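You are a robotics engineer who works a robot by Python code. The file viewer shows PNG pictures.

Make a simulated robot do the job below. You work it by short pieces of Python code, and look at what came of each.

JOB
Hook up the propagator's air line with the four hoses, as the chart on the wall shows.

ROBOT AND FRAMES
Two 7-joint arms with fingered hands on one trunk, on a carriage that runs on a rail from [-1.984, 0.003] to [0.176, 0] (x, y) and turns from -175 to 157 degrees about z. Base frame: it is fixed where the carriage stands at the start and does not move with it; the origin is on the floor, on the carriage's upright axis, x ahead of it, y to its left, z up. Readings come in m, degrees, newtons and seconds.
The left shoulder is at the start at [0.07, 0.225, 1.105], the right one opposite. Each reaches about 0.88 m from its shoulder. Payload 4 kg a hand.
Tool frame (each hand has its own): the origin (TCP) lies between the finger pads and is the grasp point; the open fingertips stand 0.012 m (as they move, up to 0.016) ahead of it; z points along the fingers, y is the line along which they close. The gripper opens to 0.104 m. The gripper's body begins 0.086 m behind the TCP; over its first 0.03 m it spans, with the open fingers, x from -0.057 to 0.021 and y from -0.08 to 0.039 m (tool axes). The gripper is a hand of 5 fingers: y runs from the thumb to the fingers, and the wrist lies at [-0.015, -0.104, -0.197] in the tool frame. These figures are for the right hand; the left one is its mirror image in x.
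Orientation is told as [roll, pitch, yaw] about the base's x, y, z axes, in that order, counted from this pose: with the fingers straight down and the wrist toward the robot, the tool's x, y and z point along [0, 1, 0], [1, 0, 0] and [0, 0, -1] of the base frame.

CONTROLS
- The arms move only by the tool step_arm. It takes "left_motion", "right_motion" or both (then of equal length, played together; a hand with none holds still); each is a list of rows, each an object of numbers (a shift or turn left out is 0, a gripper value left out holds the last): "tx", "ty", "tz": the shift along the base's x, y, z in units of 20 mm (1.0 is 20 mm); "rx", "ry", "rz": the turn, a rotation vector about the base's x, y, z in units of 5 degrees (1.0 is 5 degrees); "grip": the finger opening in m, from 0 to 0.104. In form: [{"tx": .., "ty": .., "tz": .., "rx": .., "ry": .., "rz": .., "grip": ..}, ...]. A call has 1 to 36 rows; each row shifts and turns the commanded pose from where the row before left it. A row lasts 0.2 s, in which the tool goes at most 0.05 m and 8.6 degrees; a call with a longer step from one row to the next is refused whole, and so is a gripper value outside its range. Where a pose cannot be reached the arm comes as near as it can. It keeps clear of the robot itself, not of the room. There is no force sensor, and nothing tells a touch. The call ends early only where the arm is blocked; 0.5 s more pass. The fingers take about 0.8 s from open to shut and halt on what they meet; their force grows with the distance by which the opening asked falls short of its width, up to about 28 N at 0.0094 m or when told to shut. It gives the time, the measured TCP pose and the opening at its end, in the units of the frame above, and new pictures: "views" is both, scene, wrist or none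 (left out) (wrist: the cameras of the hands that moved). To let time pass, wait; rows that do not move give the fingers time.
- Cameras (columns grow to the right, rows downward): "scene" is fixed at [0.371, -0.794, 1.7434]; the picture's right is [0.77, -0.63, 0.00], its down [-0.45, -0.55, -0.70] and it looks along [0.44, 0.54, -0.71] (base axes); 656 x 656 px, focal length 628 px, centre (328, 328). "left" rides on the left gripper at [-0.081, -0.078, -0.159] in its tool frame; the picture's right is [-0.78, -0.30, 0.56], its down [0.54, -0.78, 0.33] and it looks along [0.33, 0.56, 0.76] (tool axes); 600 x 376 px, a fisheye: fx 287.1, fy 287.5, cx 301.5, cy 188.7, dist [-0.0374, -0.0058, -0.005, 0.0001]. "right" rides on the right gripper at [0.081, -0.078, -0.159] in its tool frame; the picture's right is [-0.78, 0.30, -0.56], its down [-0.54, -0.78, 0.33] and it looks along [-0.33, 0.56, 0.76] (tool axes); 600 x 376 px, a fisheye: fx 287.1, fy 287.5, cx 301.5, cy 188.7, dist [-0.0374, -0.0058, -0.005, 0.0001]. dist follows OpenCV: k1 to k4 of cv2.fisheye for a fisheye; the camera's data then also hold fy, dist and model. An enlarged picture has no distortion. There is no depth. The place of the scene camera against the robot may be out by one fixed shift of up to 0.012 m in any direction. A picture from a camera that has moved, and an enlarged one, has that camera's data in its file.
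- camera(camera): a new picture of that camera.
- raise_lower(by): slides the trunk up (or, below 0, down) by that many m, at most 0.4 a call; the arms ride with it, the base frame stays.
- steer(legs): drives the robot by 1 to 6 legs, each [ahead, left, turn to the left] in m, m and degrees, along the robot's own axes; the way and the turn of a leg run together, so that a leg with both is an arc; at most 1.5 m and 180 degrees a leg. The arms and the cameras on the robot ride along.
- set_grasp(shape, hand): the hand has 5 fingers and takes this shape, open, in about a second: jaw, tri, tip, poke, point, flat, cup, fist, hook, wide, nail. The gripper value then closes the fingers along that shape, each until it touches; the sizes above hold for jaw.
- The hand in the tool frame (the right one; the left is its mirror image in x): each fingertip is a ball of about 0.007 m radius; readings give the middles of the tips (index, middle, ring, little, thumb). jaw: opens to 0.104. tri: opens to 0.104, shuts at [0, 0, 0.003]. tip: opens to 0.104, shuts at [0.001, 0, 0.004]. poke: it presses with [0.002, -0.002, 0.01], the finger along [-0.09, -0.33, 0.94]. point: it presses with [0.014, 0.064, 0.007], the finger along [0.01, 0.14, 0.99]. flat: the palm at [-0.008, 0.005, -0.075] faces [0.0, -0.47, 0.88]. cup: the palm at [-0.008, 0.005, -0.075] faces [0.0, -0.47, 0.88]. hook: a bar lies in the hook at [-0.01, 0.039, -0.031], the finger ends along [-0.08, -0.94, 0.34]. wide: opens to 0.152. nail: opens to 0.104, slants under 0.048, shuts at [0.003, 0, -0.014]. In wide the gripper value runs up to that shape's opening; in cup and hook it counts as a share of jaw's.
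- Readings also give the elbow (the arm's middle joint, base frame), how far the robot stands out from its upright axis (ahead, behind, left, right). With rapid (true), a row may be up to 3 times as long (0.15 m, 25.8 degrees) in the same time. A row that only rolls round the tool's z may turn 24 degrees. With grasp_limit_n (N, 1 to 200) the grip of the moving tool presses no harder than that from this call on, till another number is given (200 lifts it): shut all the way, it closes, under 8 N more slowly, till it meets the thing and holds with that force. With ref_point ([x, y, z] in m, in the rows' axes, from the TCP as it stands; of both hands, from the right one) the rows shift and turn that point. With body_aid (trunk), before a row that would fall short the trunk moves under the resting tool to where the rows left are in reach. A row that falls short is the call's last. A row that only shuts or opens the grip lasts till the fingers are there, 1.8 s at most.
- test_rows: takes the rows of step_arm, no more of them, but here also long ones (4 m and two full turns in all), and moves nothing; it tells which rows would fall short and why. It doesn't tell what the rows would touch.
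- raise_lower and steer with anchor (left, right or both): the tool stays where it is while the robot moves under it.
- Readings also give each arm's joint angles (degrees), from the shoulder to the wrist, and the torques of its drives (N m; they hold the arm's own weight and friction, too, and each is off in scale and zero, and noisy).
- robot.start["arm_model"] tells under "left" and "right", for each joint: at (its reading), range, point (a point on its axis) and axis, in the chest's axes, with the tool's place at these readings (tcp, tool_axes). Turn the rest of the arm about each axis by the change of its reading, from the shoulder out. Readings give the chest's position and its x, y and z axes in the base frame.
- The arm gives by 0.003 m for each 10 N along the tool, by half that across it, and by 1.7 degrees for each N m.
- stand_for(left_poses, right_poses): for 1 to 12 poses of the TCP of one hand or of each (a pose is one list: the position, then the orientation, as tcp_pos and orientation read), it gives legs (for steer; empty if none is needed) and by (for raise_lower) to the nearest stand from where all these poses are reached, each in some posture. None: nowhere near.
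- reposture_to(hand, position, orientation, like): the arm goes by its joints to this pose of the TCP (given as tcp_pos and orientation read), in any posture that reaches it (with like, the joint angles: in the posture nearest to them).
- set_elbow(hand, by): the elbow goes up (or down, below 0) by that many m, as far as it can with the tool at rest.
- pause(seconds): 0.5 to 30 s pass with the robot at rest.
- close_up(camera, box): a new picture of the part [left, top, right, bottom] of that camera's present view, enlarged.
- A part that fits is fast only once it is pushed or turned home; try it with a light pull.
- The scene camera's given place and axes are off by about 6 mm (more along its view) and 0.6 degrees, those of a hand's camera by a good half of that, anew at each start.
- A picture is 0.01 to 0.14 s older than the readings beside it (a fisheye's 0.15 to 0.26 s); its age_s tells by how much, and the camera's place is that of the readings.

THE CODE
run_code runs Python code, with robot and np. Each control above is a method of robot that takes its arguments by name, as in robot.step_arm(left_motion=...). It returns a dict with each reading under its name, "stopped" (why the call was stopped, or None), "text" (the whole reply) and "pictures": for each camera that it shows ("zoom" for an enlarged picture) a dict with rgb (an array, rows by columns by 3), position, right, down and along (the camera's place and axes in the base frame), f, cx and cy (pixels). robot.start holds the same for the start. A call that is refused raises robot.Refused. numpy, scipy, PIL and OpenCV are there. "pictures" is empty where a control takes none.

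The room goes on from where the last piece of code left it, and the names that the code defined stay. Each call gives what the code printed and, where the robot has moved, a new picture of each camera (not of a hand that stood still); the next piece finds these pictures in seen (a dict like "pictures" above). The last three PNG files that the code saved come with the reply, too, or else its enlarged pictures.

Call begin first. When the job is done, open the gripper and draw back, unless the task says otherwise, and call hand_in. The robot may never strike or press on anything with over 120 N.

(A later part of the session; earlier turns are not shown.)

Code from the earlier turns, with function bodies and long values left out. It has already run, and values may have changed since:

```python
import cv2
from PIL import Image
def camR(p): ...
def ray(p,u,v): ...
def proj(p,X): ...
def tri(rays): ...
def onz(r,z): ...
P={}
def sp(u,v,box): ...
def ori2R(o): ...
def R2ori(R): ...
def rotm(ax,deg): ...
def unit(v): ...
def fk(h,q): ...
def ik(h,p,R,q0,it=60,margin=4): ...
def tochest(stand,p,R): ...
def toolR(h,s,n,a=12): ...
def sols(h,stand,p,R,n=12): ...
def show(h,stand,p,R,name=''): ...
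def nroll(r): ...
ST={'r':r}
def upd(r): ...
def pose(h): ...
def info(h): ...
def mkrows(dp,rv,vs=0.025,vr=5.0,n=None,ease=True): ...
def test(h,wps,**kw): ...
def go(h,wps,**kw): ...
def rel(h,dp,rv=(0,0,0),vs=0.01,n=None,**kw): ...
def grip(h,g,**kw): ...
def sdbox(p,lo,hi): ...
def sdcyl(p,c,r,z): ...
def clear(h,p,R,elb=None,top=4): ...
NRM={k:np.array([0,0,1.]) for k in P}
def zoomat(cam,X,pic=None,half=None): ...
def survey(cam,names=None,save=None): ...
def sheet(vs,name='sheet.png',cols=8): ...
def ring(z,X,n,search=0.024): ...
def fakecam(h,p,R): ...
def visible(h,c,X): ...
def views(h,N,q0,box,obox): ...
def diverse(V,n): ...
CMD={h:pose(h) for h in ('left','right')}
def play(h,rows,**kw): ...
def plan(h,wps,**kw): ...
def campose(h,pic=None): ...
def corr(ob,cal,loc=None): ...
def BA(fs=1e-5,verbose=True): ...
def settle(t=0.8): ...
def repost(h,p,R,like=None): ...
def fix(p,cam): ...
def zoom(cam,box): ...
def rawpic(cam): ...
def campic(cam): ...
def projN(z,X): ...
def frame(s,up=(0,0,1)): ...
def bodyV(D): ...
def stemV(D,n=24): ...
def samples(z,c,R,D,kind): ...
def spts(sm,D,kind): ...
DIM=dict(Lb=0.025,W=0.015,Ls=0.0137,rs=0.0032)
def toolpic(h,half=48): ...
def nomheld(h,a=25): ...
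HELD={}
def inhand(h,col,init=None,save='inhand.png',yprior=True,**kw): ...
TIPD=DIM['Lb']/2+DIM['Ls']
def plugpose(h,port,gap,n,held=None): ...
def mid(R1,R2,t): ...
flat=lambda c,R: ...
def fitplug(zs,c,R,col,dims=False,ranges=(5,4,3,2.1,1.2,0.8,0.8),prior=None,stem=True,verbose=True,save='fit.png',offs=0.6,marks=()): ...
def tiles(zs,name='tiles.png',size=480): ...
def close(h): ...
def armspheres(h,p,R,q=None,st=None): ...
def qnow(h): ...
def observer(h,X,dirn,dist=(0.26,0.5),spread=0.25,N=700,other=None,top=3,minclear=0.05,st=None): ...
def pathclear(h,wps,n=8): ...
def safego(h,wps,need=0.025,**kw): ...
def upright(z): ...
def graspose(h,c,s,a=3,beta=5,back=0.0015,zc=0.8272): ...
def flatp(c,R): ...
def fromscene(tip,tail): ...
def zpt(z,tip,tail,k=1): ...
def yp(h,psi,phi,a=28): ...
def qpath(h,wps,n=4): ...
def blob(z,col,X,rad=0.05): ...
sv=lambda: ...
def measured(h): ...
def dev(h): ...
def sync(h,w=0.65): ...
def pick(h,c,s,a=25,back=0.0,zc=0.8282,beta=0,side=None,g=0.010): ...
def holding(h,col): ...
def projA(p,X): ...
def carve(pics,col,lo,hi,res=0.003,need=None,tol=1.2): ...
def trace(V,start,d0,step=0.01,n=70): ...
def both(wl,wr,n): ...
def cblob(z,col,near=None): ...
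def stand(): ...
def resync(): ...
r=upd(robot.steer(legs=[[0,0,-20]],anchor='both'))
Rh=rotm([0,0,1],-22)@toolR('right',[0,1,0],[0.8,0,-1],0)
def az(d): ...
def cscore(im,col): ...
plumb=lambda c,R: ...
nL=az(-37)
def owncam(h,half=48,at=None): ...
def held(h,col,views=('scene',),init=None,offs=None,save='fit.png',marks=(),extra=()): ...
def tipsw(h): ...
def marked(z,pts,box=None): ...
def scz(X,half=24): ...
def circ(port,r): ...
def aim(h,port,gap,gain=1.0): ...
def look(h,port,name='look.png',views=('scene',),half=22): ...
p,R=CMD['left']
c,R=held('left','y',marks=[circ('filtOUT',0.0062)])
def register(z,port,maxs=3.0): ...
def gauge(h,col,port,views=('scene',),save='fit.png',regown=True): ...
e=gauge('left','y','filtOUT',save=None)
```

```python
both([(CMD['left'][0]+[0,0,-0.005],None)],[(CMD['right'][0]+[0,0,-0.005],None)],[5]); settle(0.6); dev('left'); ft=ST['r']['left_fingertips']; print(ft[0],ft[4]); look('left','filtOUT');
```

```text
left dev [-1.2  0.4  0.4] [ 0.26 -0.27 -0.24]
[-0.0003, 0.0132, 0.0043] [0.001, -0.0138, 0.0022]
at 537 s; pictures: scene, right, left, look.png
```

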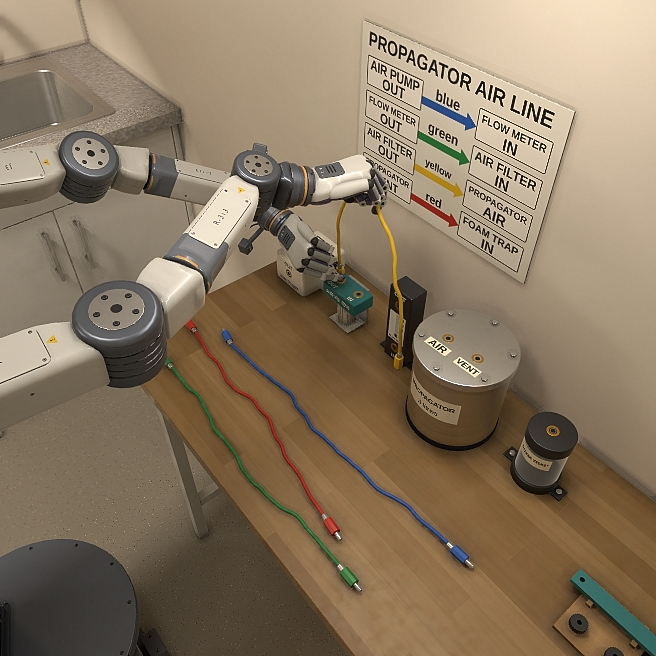

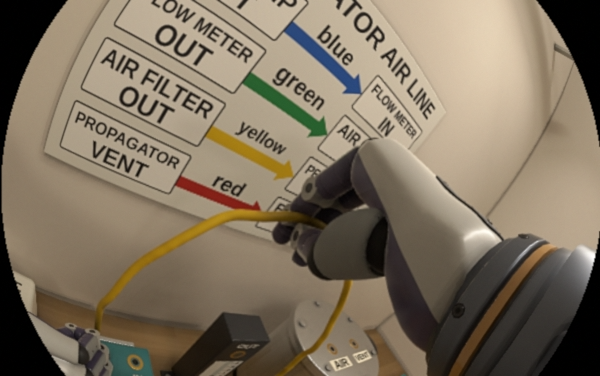

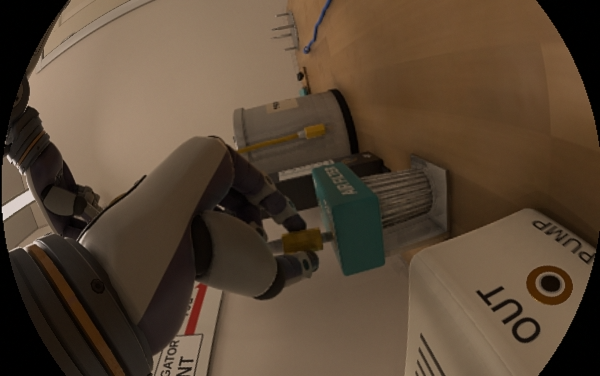

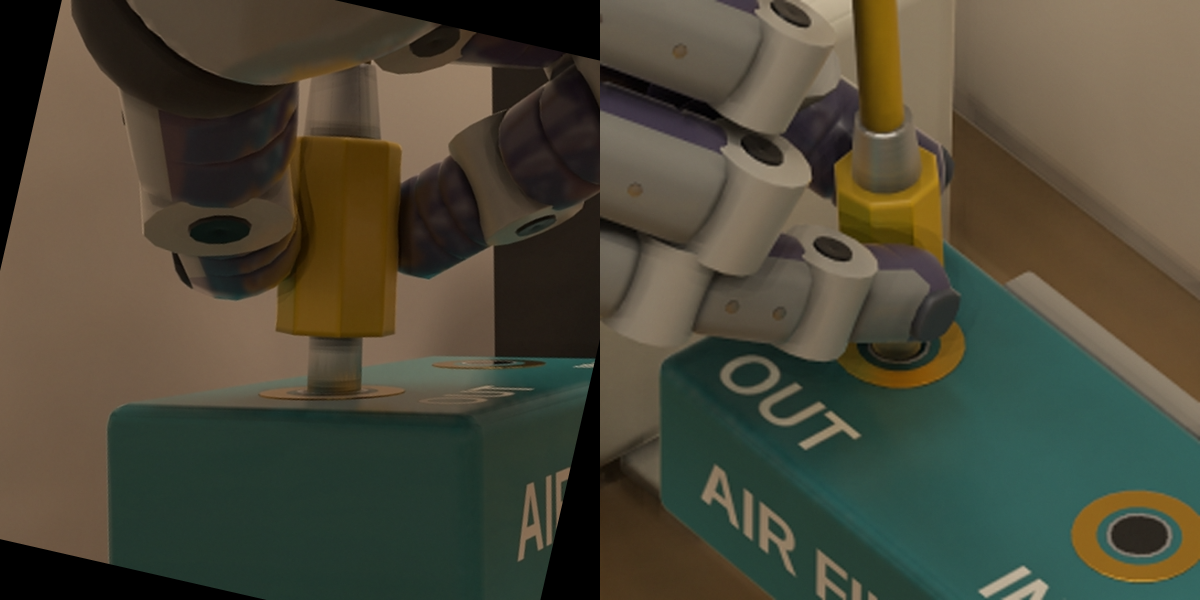

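```python
play('left',[{'grip':0.007},{}]+mkrows(nL*0.0012,[0,0,0],n=1))
both([(CMD['left'][0]+[0,0,-0.009],None)],[(CMD['right'][0]+[0,0,-0.007],None)],[2]); settle(0.5); dev('left'); ft=ST['r']['left_fingertips']; print(ft[0],ft[4]); look('left','filtOUT');
```

```text
left dev [-0.5  1.   5.4] [ 0.06 -0.41 -0.23]
[-0.0005, 0.0129, 0.0046] [0.0011, -0.0112, 0.0036]
at 541 s; pictures: scene, right, left, look.png
```

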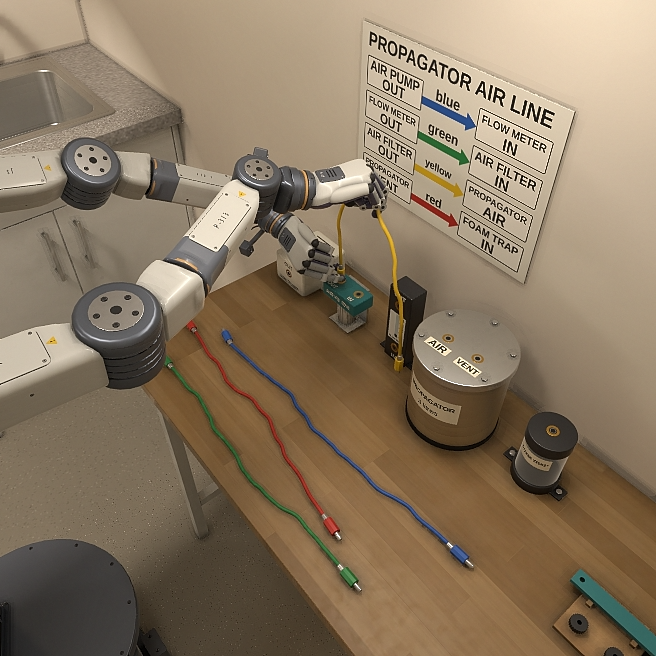

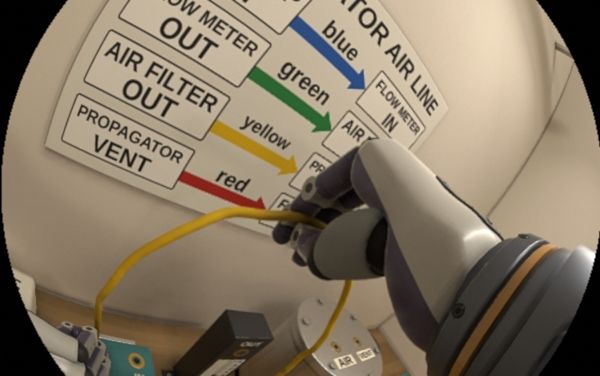

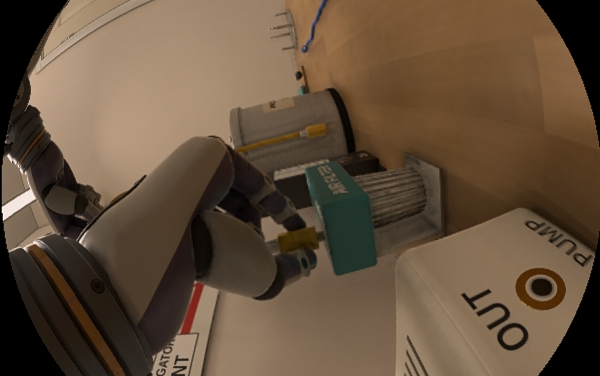

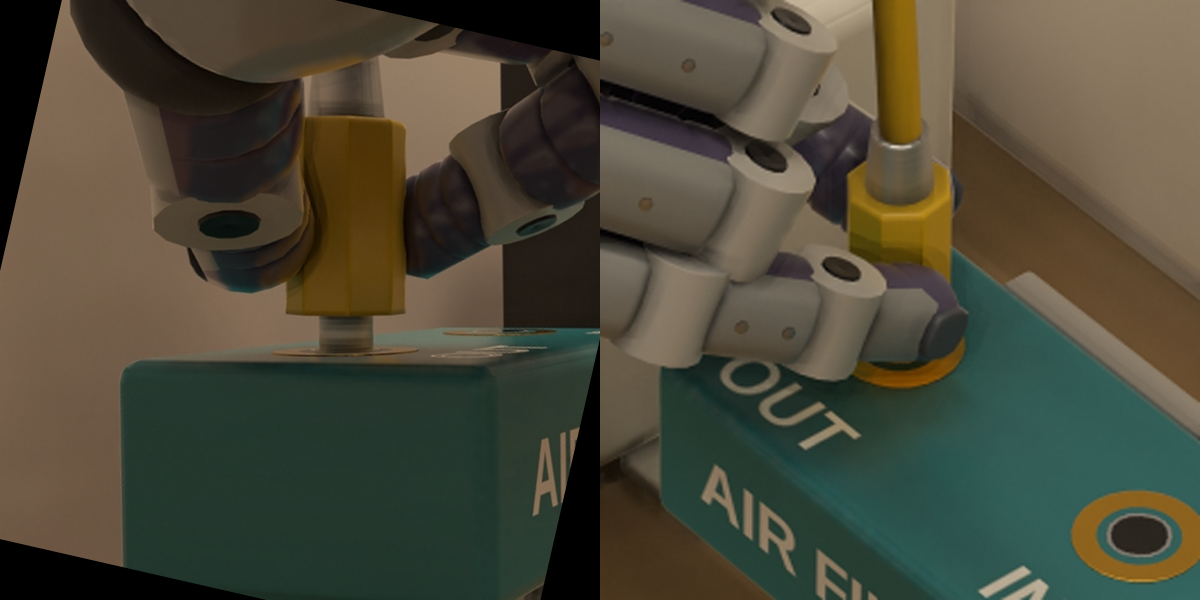

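```python
settle(0.5); dev('left'); za=upright(owncam('left',56))
rel('left',[0,0,0.005],n=3); settle(0.5); dev('left'); zb=upright(owncam('left',56))
rel('left',[0,0,0.003],n=3); settle(0.5); dev('left'); zc=upright(owncam('left',56)); tiles([za,zb,zc],size=600)
```

```text
left dev [-0.6  1.   5.4] [ 0.06 -0.41 -0.23]
left dev [0.6 1.  1.3] [ 0.36 -0.19 -0.17]
left dev [-0.3  0.1  0.8] [ 0.37 -0.24 -0.11]
at 545 s; pictures: scene, left, tiles.png
```

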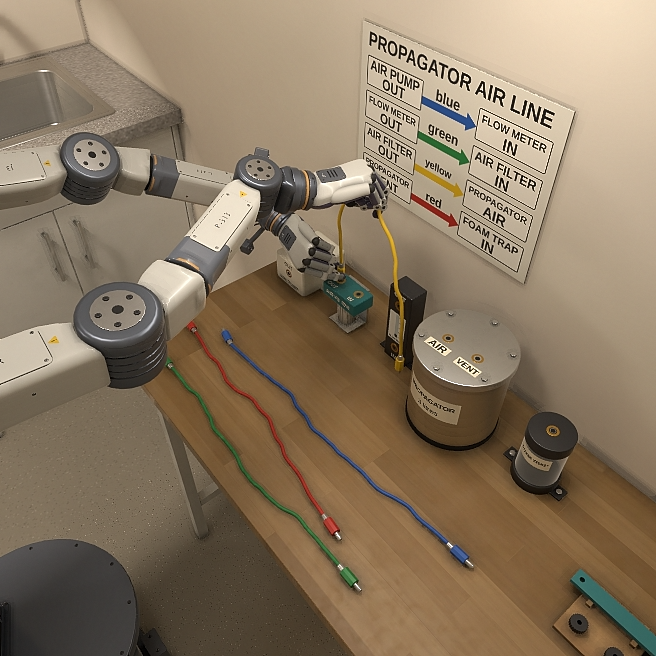

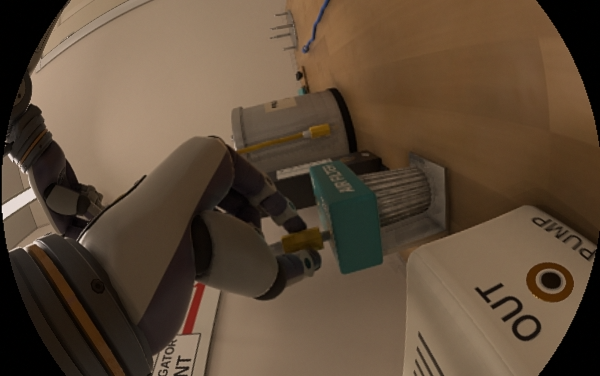

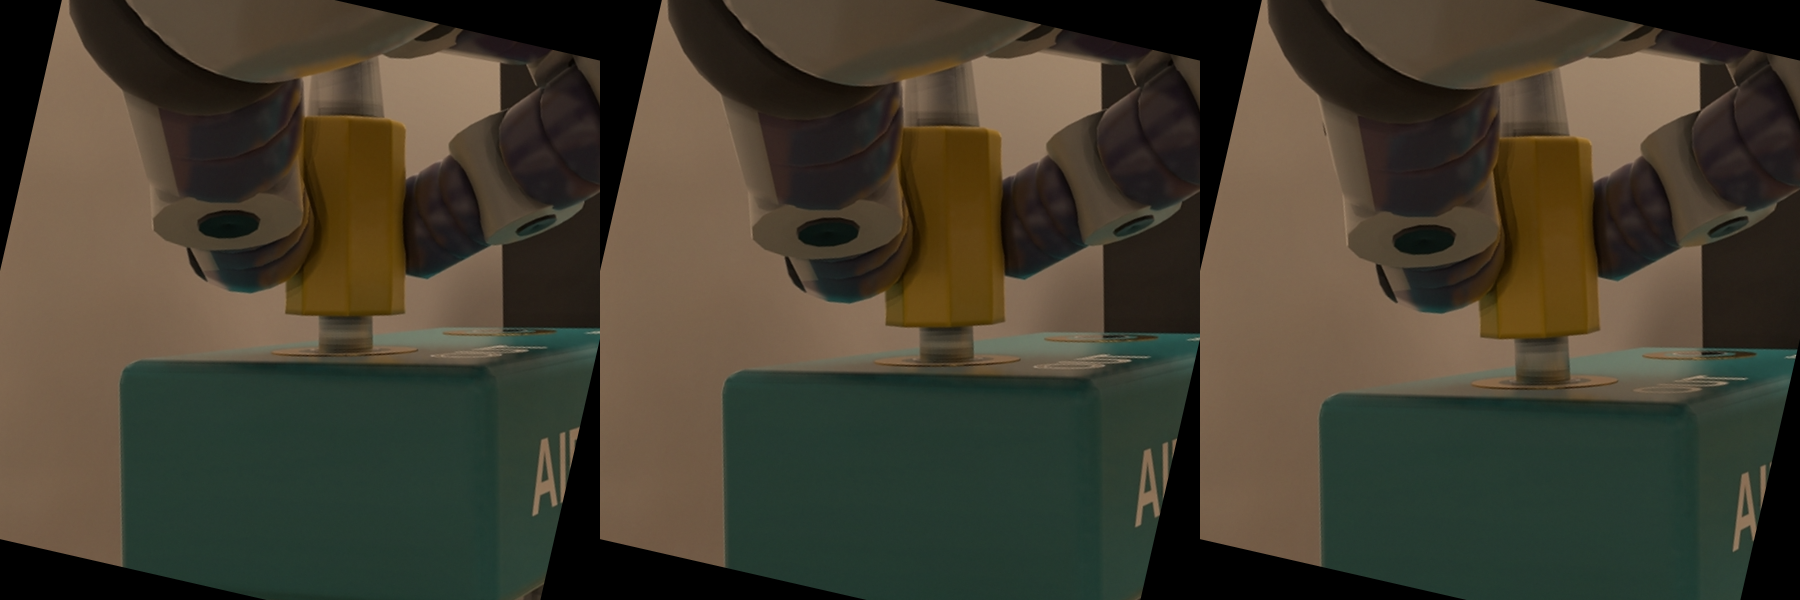

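```python
rel('left',[0,0,-0.007],n=3); settle(0.5); dev('left'); info('left'); print(ST['r']['left_joint torques'])
za=upright(owncam('left',56)); zb=zoom('scene',[225,180,385,340]); zc=upright(zoom('left',[200,80,440,320])); zd=zoomat('right',P['filtOUT']+[-0.03,0.03,0.04],half=60)
print(clear('left',*measured('left'),top=8))
sheet([cv2.resize(z['rgb'],(600,600)) for z in (za,zb,zc,zd)],'tiles.png',cols=2)
```

```text
left dev [-0.7  0.4  5.7] [-0.04 -0.39 -0.21]
left [0.9907, -0.0775, 0.9318] [61.4, -6.0, -127.5] open 0.0109 q [78.1, 23.4, -121.1, 27.1, 22.3, 55.5, 4.4] elb [0.6499, 0.1971, 1.1548] chest [0.1736, -0.0001, 1.2332] -19.6
[18.3, 0.34, 1.62, -3.25, 0.29, 0.2, 0.04]
[(0.02, 'thb2', 'filt'), (0.023, 'pip1', 'filt'), (0.039, 'thb', 'pump'), (0.041, 'cam', 'pump'), (0.048, 'kn1', 'filt'), (0.048, 'thb2', 'pump'), (0.05, 'thb', 'filt'), (0.061, 'palm', 'filt')]
at 547 s; pictures: scene, tiles.png
```

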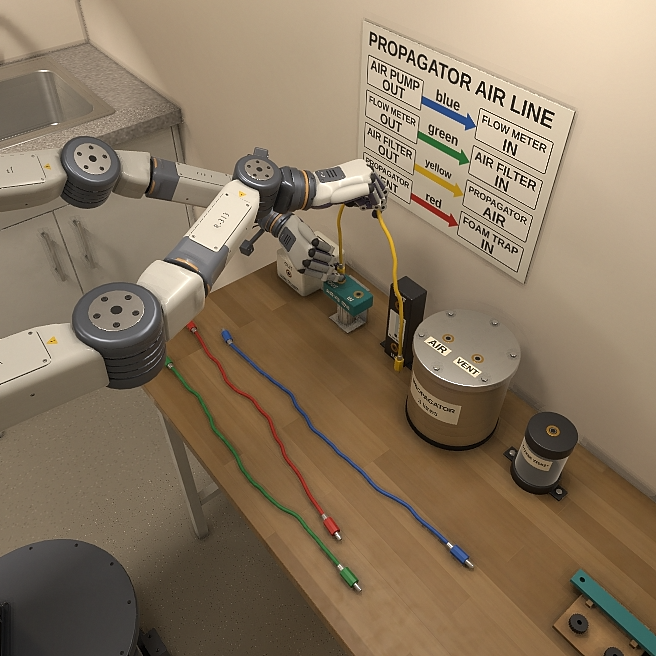

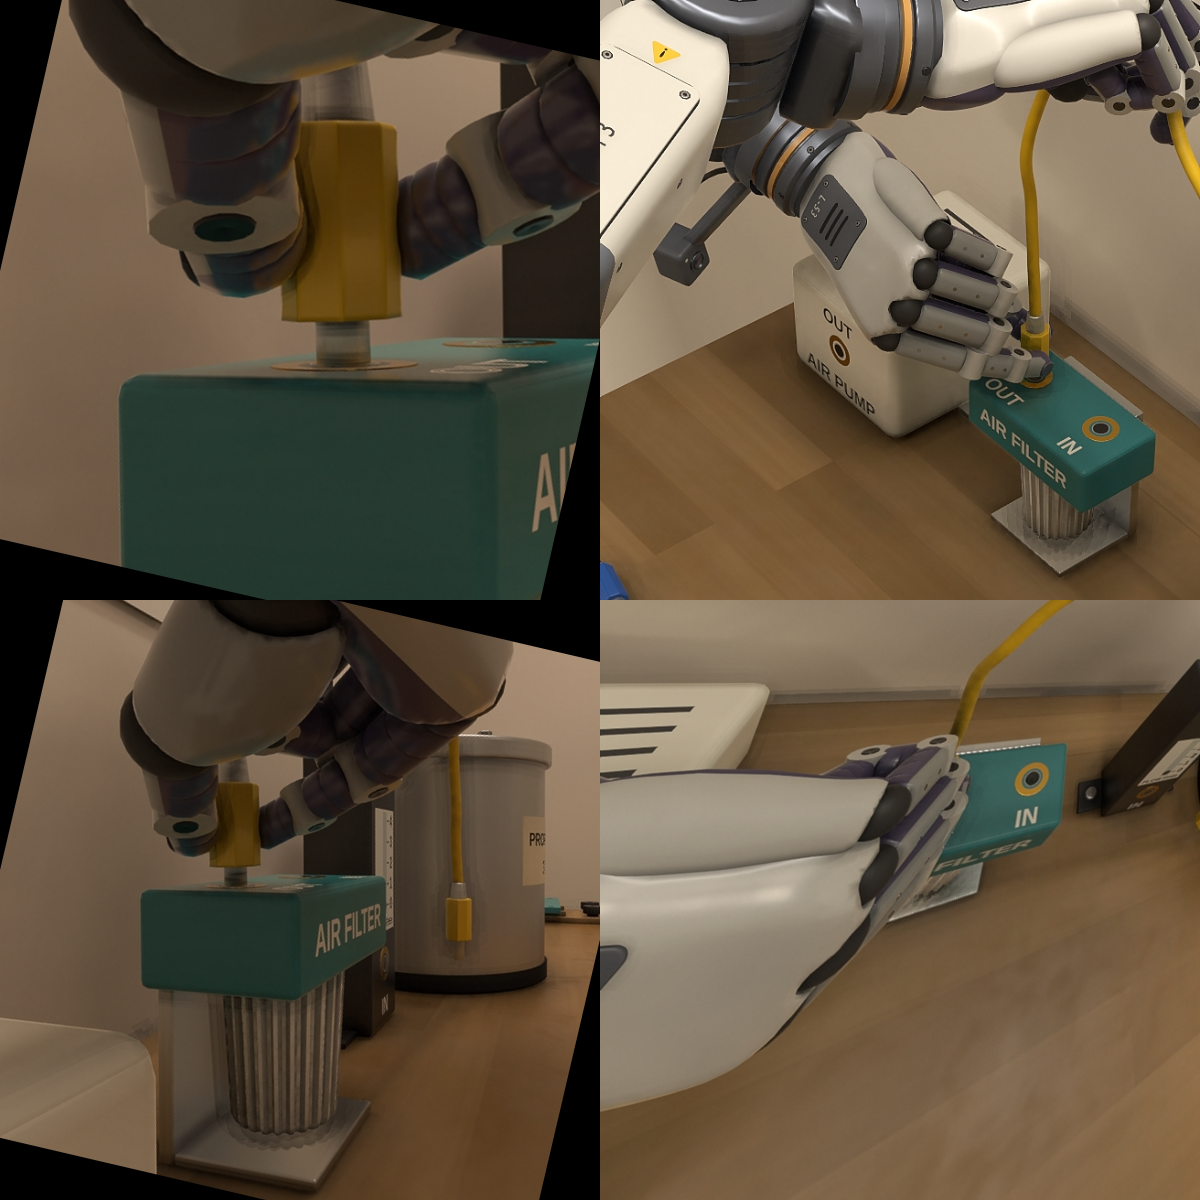

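```python
def torq(h,n=4):
    T=[]
    for i in range(n): settle(0.5); T.append(ST['r'][h+'_joint torques'])
    return np.mean(T,0)
def force(h,dT):
    x,Rx,pts,axs=fk(h,qnow(h)); J=np.cross(axs,x-pts); F=np.linalg.lstsq(J,dT,rcond=None)[0]; return rotm([0,0,1],stand()[1])@F,dT-J@F
T1=torq('left',2); dev('left'); dev('right'); print(T1,ST['r']['chest position'],ST['r']['left_joint angles'])
rel('left',[0,0,0.006],n=3); T0=torq('left',2); dev('left'); dev('right'); print(T0,ST['r']['chest position'],ST['r']['left_joint angles'])
print(force('left',T1-T0))
```

```text
left dev [-0.6  0.4  5.7] [-0.04 -0.39 -0.21]
right dev [-0.5 -2.5 -0.7] [-0.03 -0.14  0.01]
[18.465  0.25   1.73  -3.42   0.305  0.22   0.035] [0.1736, -0.0001, 1.2332] [78.1, 23.4, -121.1, 27.1, 22.3, 55.5, 4.4]
left dev [ 0.8 -0.8  0.1] [ 0.25 -0.27 -0.16]
right dev [-0.5 -1.6 -1.3] [-0.08 -0.08 -0.  ]
[22.005 -0.56   3.575 -3.59   1.04   0.67  -0.09 ] [0.1745, -0.0002, 1.2334] [78.5, 23.6, -121.2, 27.6, 22.0, 55.2, 4.8]
(array([ 0.6604,  0.8934, -5.0822]), array([ 0.0516, -0.0425, -0.1507, -0.0439,  0.0101,  0.0375,  0.0127]))
at 551 s; pictures: scene
```

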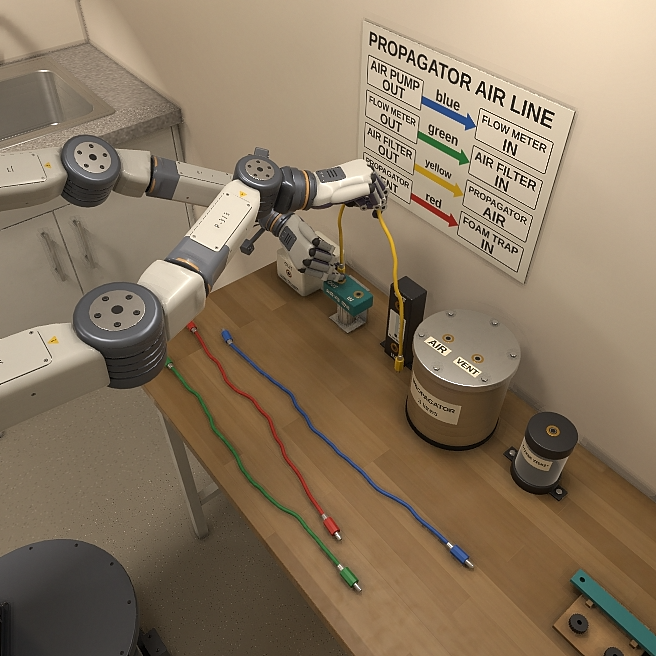

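```python
zs=[]
for d in (0.009,0.005,0.004):
    if not rel('left',[0,0,-d],n=3): break
    settle(0.5); T=np.array(ST['r']['left_joint torques']); dev('left'); F,_=force('left',T-T0); ft=ST['r']['left_fingertips']; print('F',np.round(F,1),ft[0],ft[4]); zs.append(upright(owncam('left',56)))
tiles(zs,size=600)
```

```text
left dev [-0.3 -1.4  7.3] [-0.07 -0.42 -0.22]
F [ 0.2  0.9 -7.9] [-0.0013, 0.0111, 0.0039] [0.0016, -0.0132, 0.003]
left dev [ 0.9 -0.1  9.2] [-0.2  -0.6  -0.13]
F [  0.5   0.4 -12.4] [-0.0011, 0.0123, 0.0044] [0.0025, -0.012, 0.0025]
left dev [ 1.  -0.6  8.1] [-0.21 -0.62 -0.08]
F [  0.8  -0.9 -12.1] [-0.0011, 0.0123, 0.0044] [0.0004, -0.012, 0.0022]
at 556 s; pictures: scene, left, tiles.png
```

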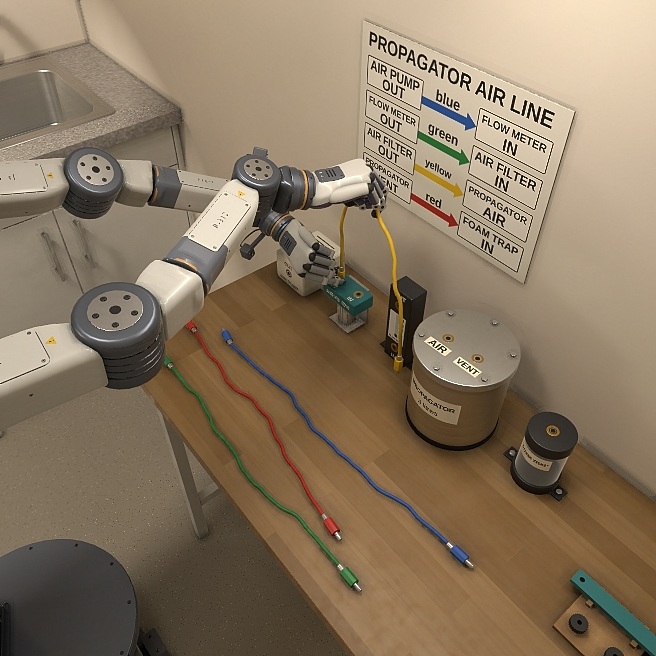

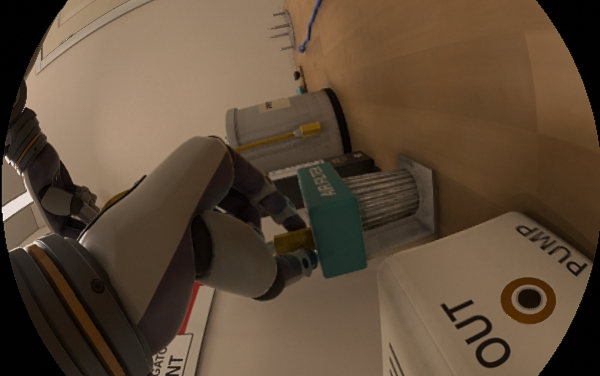

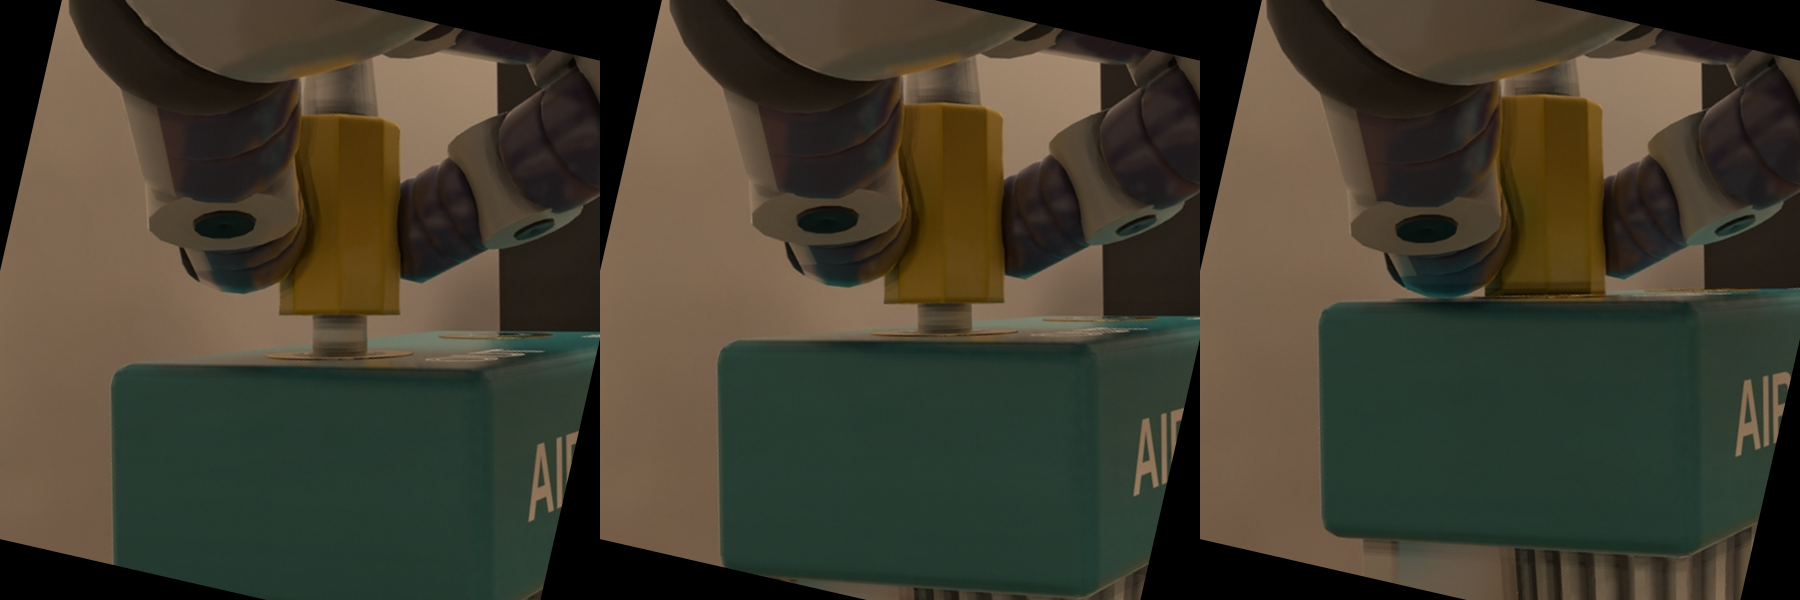

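```python
zs=[]
for d in (0.009,0.006):
    rel('left',[0,0,d],n=3); settle(0.5); T=np.array(ST['r']['left_joint torques']); dev('left'); F,_=force('left',T-T0); print('F',np.round(F,1)); zs.append(upright(owncam('left',56)))
rel('left',[0,0,-0.004],n=2)
play('left',[{'grip':0.016},{},{'grip':0.032},{},{}]); settle(0.6); zs.append(upright(owncam('left',56)))
tiles(zs,size=600)
```

```text
left dev [ 0.4 -0.6  1.4] [ 0.29 -0.36 -0.24]
F [-0.1  0.5 -1.6]
left dev [ 1.9 -1.7 -1.1] [ 0.34 -0.17 -0.28]
F [0.1 0.4 6.9]
at 564 s; pictures: scene, left, tiles.png
```

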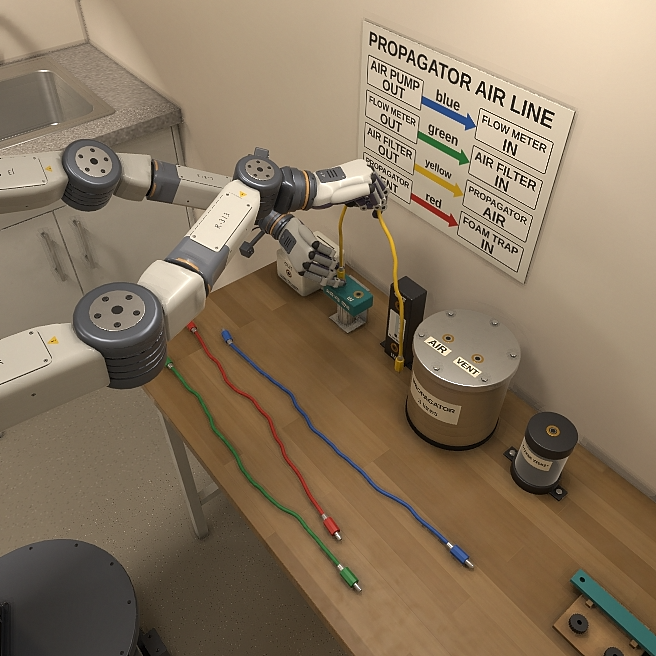

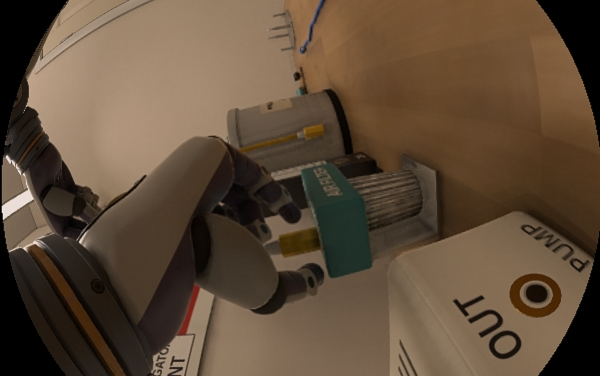

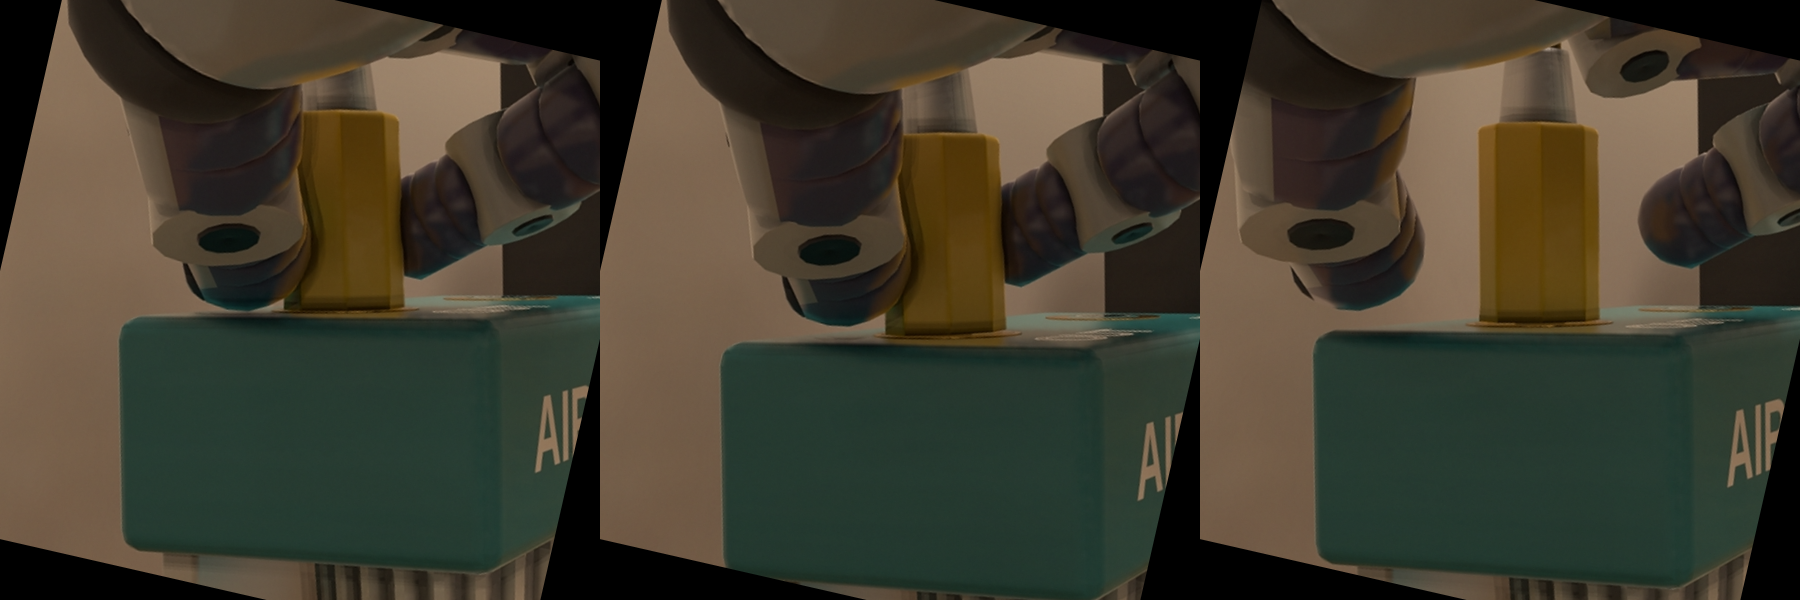

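```python
p,R=CMD['left']; go('left',[(p-nL*0.05+[0,0,0.008],R),(p-nL*0.12+[-0.03,0.0,0.02],R)],vs=0.015); settle(0.6); sync('left',0.9)
from scipy.optimize import minimize
def rod(L,Lg,lp,A,B,ring=None,init=None,floor=0.8232,N=30,wall=1.082):
    """A,B: (point, direction into the hose or None) or None for a free end. Units: weight per length 1. Returns points and end moments/EI (1/m)"""
    l=L/N; EI=Lg**3; X0=init
    def E(x):
        X=x.reshape(-1,3); G=np.zeros_like(X); d=np.diff(X,axis=0); ln=np.linalg.norm(d,axis=1); t=d/ln[:,None]; e=0
        ks=400.; e+=0.5*ks*((ln-l)**2).sum(); gd=(ks*(ln-l))[:,None]*t; gt=np.zeros_like(t)
        dt=np.diff(t,axis=0); kb=EI/l; e+=0.5*kb*(dt**2).sum(); gt[1:]+=kb*dt; gt[:-1]-=kb*dt
        w=np.full(N+1,l); w[[0,-1]]=l/2
        for end,i,j,sg in ((A,0,0,1),(B,N,N-1,-1)):
            if end is None: w[i]+=lp; continue
            r=X[i]-end[0]; e+=0.5*ks*r@r; G[i]+=ks*r
            if end[1] is not None: r=sg*t[j]-unit(end[1]); e+=kb*r@r; gt[j]+=2*kb*r*sg
        e+=w@X[:,2]; G[:,2]+=w
        if ring is not None: k=int(round(ring[0]/l)); r=X[k]-ring[1]; e+=0.5*ks*r@r; G[k]+=ks*r
        v=np.minimum(X[:,2]-floor,0); e+=0.5*100*(v@v); G[:,2]+=100*v
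        v=np.maximum(X[:,0]-wall,0); e+=0.5*100*(v@v); G[:,0]+=100*v
        gd+=(gt-(gt*t).sum(1)[:,None]*t)/ln[:,None]; G[1:]+=gd; G[:-1]-=gd
        return e,G.ravel()
    s=np.r_[0,np.cumsum(np.linalg.norm(np.diff(X0,axis=0),axis=1))]; X0=np.stack([np.interp(np.linspace(0,s[-1],N+1),s,np.array(X0)[:,i]) for i in range(3)],1)
    f=minimize(E,X0.ravel(),jac=True,method='L-BFGS-B',options=dict(maxiter=20000,maxfun=40000,ftol=1e-15,gtol=1e-8)); X=f.x.reshape(-1,3); t=np.diff(X,axis=0); t/=np.linalg.norm(t,axis=1)[:,None]
    M=[None if (e is None or e[1] is None) else np.cross(unit(e[1]),tt)*2/l for e,tt in ((A,t[0]),(B,-t[-1]))]
    return X,M
for Lg in (0.07,0.09,0.11):
  for lp in (0.1,0.3):
    X,M=rod(0.56,Lg,lp,None,None,ring=(0.28,np.array([0.8,0,1.185])),init=np.array([[0.8,0.12,0.95],[0.8,0.08,1.12],[0.8,0,1.185],[0.8,-0.08,1.12],[0.8,-0.12,0.95]]))
    print(Lg,lp,'half width %.3f drop %.3f tip angle %.0f'%(X[0,1],1.185-X[0,2],np.degrees(np.arctan2(X[0,1]-X[1,1],X[1,2]-X[0,2]))))
```

```text
left sync [-0.5 -1.6 -0.7] [ 0.24 -0.19 -0.24]
0.07 0.1 half width 0.044 drop 0.275 tip angle 0
0.07 0.3 half width 0.032 drop 0.288 tip angle 0
0.09 0.1 half width 0.070 drop 0.264 tip angle 1
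0.09 0.3 half width 0.052 drop 0.279 tip angle 0
0.11 0.1 half width 0.100 drop 0.251 tip angle 5
0.11 0.3 half width 0.073 drop 0.269 tip angle 1
at 568 s; pictures: scene, left
```

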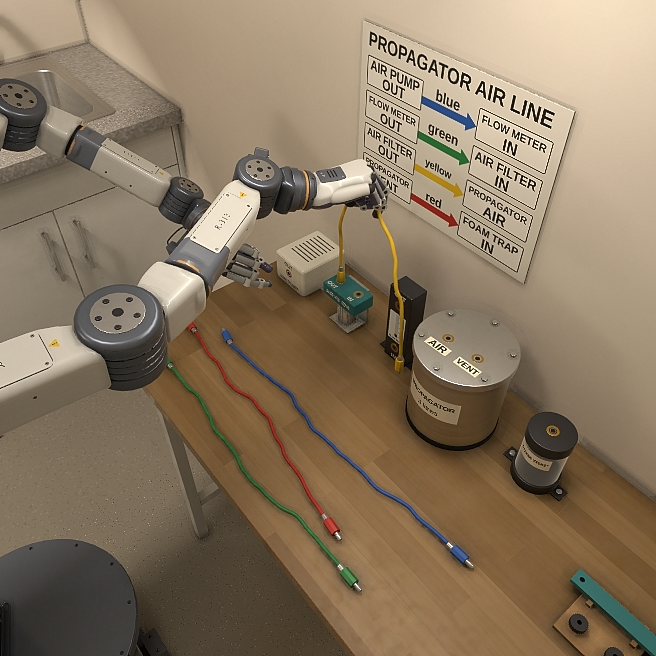

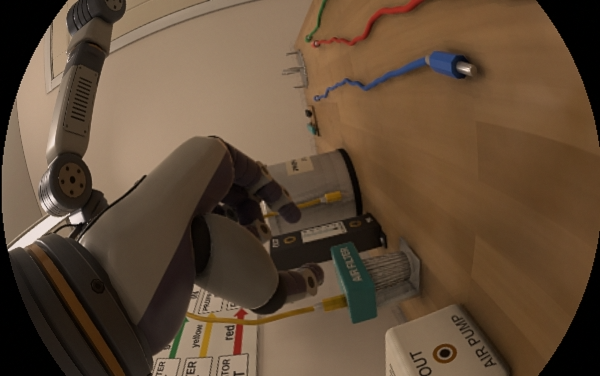

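```python
import inspect
_src=None
def rod(L,Lg,lp,A,B,ring=None,init=None,floor=0.8232,N=28,wall=1.082):
    l=L/N; EI=Lg**3; X0=np.array(init,float)
    def E(x):
        X=x.reshape(-1,3); G=np.zeros_like(X); d=np.diff(X,axis=0); ln=np.linalg.norm(d,axis=1); t=d/ln[:,None]; e=0
        ks=3000.; e+=0.5*ks*((ln-l)**2).sum(); gd=(ks*(ln-l))[:,None]*t; gt=np.zeros_like(t)
        dt=np.diff(t,axis=0); kb=EI/l; e+=0.5*kb*(dt**2).sum(); gt[1:]+=kb*dt; gt[:-1]-=kb*dt
        w=np.full(N+1,l); w[[0,-1]]=l/2
        for end,i,j,sg in ((A,0,0,1),(B,N,N-1,-1)):
            if end is None: w[i]+=lp; continue
            r=X[i]-np.array(end[0]); e+=0.5*ks*r@r; G[i]+=ks*r
            if end[1] is not None: r=sg*t[j]-unit(end[1]); e+=kb*r@r; gt[j]+=2*kb*r*sg
        e+=w@(X[:,2]-1); G[:,2]+=w
        if ring is not None: k=int(round(ring[0]/l)); r=X[k]-np.array(ring[1]); e+=0.5*ks*r@r; G[k]+=ks*r
        v=np.minimum(X[:,2]-floor,0); e+=0.5*100*(v@v); G[:,2]+=100*v
        v=np.maximum(X[:,0]-wall,0); e+=0.5*100*(v@v); G[:,0]+=100*v
        gd+=(gt-(gt*t).sum(1)[:,None]*t)/ln[:,None]; G[1:]+=gd; G[:-1]-=gd
        return e,G.ravel()
    s=np.r_[0,np.cumsum(np.linalg.norm(np.diff(X0,axis=0),axis=1))]; X0=np.stack([np.interp(np.linspace(0,s[-1],N+1),s,X0[:,i]) for i in range(3)],1)
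    f=minimize(E,X0.ravel(),jac=True,method='L-BFGS-B',options=dict(maxiter=30000,maxfun=40000,ftol=1e-16,gtol=1e-7,maxcor=40)); X=f.x.reshape(-1,3); t=np.diff(X,axis=0); t/=np.linalg.norm(t,axis=1)[:,None]
    M=[None if (e is None or e[1] is None) else np.round(np.cross(unit(e[1]),tt)*2/l,1) for e,tt in ((A,t[0]),(B,-t[-1]))]
    return X,M
for Lg,lp in ((0.12,0.08),(0.135,0.15),(0.15,0.25)):
    X,M=rod(0.53,Lg,lp,None,None,ring=(0.265,[0.8,0,1.185]),init=[[0.8,0.12,0.95],[0.8,0.08,1.12],[0.8,0,1.185],[0.8,-0.08,1.12],[0.8,-0.12,0.95]])
    print(Lg,lp,'half width %.3f drop %.3f tip angle %.0f'%(X[0,1],1.185-X[0,2],np.degrees(np.arctan2(X[0,1]-X[1,1],X[1,2]-X[0,2]))))
Lg,lp,Ly=0.135,0.15,0.54; up=[0,0,1]
print('carry1',rod(Ly,Lg,lp,([0.86,-0.36,1.10],up),([0.81,-0.71,0.828],None),init=[[0.86,-0.36,1.1],[0.85,-0.45,1.17],[0.81,-0.71,0.828]])[1])
print('lift 0.97/25',rod(Ly,Lg,lp,([0.81,-0.08,0.96],[0,-0.9,-0.42]),([0.83,-0.58,0.828],None),init=[[0.81,-0.08,0.96],[0.82,-0.3,0.83],[0.83,-0.58,0.828]])[1])
print('stage1',rod(Ly,Lg,lp,([0.83,-0.18,1.055],[0.4,-0.87,0.25]),([0.83,-0.62,0.828],None),init=[[0.83,-0.18,1.055],[0.85,-0.35,0.95],[0.83,-0.62,0.828]])[1])
fo=P['filtOUT']+[0,0,0.035]; ai=P['AIR']+[0,0,0.05]
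for dx in (0.05,-0.05):
    X,M=rod(Ly,Lg,lp,(fo,up),(ai,up),init=[fo,fo+[dx/2,0,0.12],[0.98+dx,-0.23,1.17],ai+[dx/2,0,0.06],ai]); print('yellow unsupported',dx,M,np.round(X[14],3))
X,M=rod(Ly,Lg,lp,(fo,up),None,init=[fo,fo+[0,0,0.12],[0.98,-0.2,1.12],[0.97,-0.3,0.95]]); print(np.round(X[::4],3))
```

```text
0.12 0.08 half width 0.126 drop 0.216 tip angle 13
0.135 0.15 half width 0.130 drop 0.213 tip angle 13
0.15 0.25 half width 0.131 drop 0.212 tip angle 13
carry1 [array([20.6,  1.6, -0. ]), None]
lift 0.97/25 [array([ 6.1, -0. ,  0. ]), None]
stage1 [array([15. ,  6.5, -1.3]), None]
yellow unsupported 0.05 [array([ 0., -0.,  0.]), array([-5.8,  0.4,  0. ])] [ 0.983 -0.188  1.173]
yellow unsupported -0.05 [array([ 0., -0.,  0.]), array([-5.8,  0.4,  0. ])] [ 0.983 -0.188  1.173]
[[ 0.992 -0.079  0.947]
 [ 0.987 -0.126  0.999]
 [ 0.98  -0.2    0.982]
 [ 0.974 -0.26   0.934]
 [ 0.969 -0.319  0.884]
 [ 0.962 -0.386  0.846]
 [ 0.955 -0.46   0.827]
 [ 0.948 -0.536  0.821]]
at 568 s; pictures: none, as the robot has not moved
```

```python
Lg,lp=0.12,0.08
pics=[campic('scene'),campic('right')]
V=carve(pics,'y',[0.90,-0.2,0.94],[1.04,-0.03,1.2],res=0.002,tol=0.6)
T,sl=trace(V,P['filtOUT']+[0,0,0.035],[0,0,1])
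for p,s in zip(T[::3],sl[::3]): print(np.round(p,3),round(s,3))
print(CMD['right'][0], CMD['right'][0]+CMD['right'][1]@[0,0,-0.028])
X2=tri([ray(campic('scene'),399,365),ray(campic('left'),333,197)]); print(X2)
```

```text
[ 0.992 -0.079  0.947] 0.0
[ 0.991 -0.078  0.979] 0.032
[ 0.992 -0.076  1.012] 0.065
[ 0.987 -0.079  1.043] 0.096
[ 0.987 -0.085  1.073] 0.127
[ 0.984 -0.096  1.098] 0.155
[ 0.985 -0.177  1.14 ] [ 0.9688 -0.1704  1.1619]
(array([ 0.9505, -0.2954,  0.8771]), [0.0007202640593931018, 0.0007202640593929624])
at 568 s; pictures: none, as the robot has not moved
```

```python
import inspect
print(info() if callable(info) else '')
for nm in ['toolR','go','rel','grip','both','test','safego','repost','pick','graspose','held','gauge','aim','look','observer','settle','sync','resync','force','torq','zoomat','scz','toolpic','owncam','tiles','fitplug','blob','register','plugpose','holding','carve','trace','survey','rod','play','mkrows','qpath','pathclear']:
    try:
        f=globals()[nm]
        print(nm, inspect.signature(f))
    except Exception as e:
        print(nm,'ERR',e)
r=robot.camera(camera='scene')
from PIL import Image
Image.fromarray(r['pictures']['scene']['rgb']).resize((1312,1312),Image.LANCZOS).save('s.png')
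```

```text
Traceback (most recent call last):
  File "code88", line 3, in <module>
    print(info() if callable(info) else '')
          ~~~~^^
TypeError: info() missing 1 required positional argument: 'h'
at 568 s; pictures: none, as the robot has not moved
```

```python
for h in ['left','right']: print(info(h))
r=robot.camera(camera='scene')
from PIL import Image
Image.fromarray(r['pictures']['scene']['rgb']).resize((1312,1312),Image.LANCZOS).save('s.png')
```

```text
left [0.8641, -0.0075, 0.9444] [61.0, -6.0, -127.4] open 0.0338 q [87.9, 55.2, -119.7, 83.2, 18.0, 31.9, -6.4] elb [0.5998, 0.3728, 1.2078] chest [0.1743, 0.001, 1.2259] -19.6
None
right [0.9848, -0.1789, 1.1402] [-0.1, -38.8, -21.9] open 0.0 q [87.3, -11.8, -82.3, 38.8, 11.7, -54.9, 75.7] elb [0.5049, -0.2606, 1.2108] chest [0.1743, 0.001, 1.2259] -19.6
None
camR (p)
ray (p, u, v)
proj (p, X)
tri (rays)
onz (r, z)
zoom (cam, box)
sp (u, v, box)
least_squares (fun, x0, jac='2-point', bounds=(-inf, inf), method='trf', ftol=1e-08, xtol=1e-08, gtol=1e-08, x_scale=None, loss='linear', f_scale=1.0, diff_step=None, tr_solver=None, tr_options=None, jac_sparsity=None, max_nfev=None, verbose=0, args=(), kwargs=None, callback=None, workers=None)
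ori2R (o)
R2ori (R)
rotm (ax, deg)
unit (v)
fk (h, q)
ik (h, p, R, q0, it=60, margin=4)
tochest (stand, p, R)
sols (h, stand, p, R, n=12)
show (h, stand, p, R, name='')
nroll (r)
upd (r)
pose (h)
stand ()
info (h)
mkrows (dp, rv, vs=0.025, vr=5.0, n=None, ease=True)
plan (h, wps, **kw)
play (h, rows, **kw)
test (h, wps, **kw)
go (h, wps, **kw)
rel (h, dp, rv=(0, 0, 0), vs=0.01, n=None, **kw)
grip (h, g, **kw)
sdbox (p, lo, hi)
sdcyl (p, c, r, z)
clear (h, p, R, elb=None, top=4)
campic (cam)
zoomat (cam, X, pic=None, half=None)
ring (z, X, n, search=0.024)
survey (cam, names=None, save=None)
sheet (vs, name='sheet.png', cols=8)
fakecam (h, p, R)
visible (h, c, X)
views (h, N, q0, box, obox)
diverse (V, n)
campose (h, pic=None)
dev (h)
corr (ob, cal, loc=None)
BA (fs=1e-05, verbose=True)
settle (t=0.8)
repost (h, p, R, like=None)
fix (p, cam)
rawpic (cam)
projN (z, X)
cscore (im, col)
frame (s, up=(0, 0, 1))
bodyV (D)
stemV (D, n=24)
samples (z, c, R, D, kind)
spts (sm, D, kind)
fitplug (zs, c, R, col, dims=False, ranges=(5, 4, 3, 2.1, 1.2, 0.8, 0.8), prior=None, stem=True, verbose=True, save='fit.png', offs=0.6, marks=())
graspose (h, c, s, a=3, beta=5, back=0.0015, zc=0.8272)
toolpic (h, half=48)
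nomheld (h, a=25)
inhand (h, col, init=None, save='inhand.png', yprior=True, **kw)
plugpose (h, port, gap, n, held=None)
mid (R1, R2, t)
flat (c, R)
tiles (zs, name='tiles.png', size=480)
close (h)
armspheres (h, p, R, q=None, st=None)
qnow (h)
observer (h, X, dirn, dist=(0.26, 0.5), spread=0.25, N=700, other=None, top=3, minclear=0.05, st=None)
pathclear (h, wps, n=8)
safego (h, wps, need=0.025, **kw)
upright (z)
flatp (c, R)
fromscene (tip, tail)
zpt (z, tip, tail, k=1)
pick (h, c, s, a=25, back=0.0, zc=0.8282, beta=0, side=None, g=0.01)
yp (h, psi, phi, a=28)
qpath (h, wps, n=4)
blob (z, col, X, rad=0.05)
sv ()
measured (h)
sync (h, w=0.65)
holding (h, col)
projA (p, X)
carve (pics, col, lo, hi, res=0.003, need=None, tol=1.2)
trace (V, start, d0, step=0.01, n=70)
both (wl, wr, n)
cblob (z, col, near=None)
resync ()
az (d)
plumb (c, R)
owncam (h, half=48, at=None)
held (h, col, views=('scene',), init=None, offs=None, save='fit.png', marks=(), extra=())
tipsw (h)
marked (z, pts, box=None)
scz (X, half=24)
circ (port, r)
aim (h, port, gap, gain=1.0)
look (h, port, name='look.png', views=('scene',), half=22)
register (z, port, maxs=3.0)
gauge (h, col, port, views=('scene',), save='fit.png', regown=True)
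torq (h, n=4)
force (h, dT)
minimize (fun, x0, args=(), method=None, jac=None, hess=None, hessp=None, bounds=None, constraints=(), tol=None, callback=None, options=None)
rod (L, Lg, lp, A, B, ring=None, init=None, floor=0.8232, N=28, wall=1.082)
at 568 s; pictures: s.png
```

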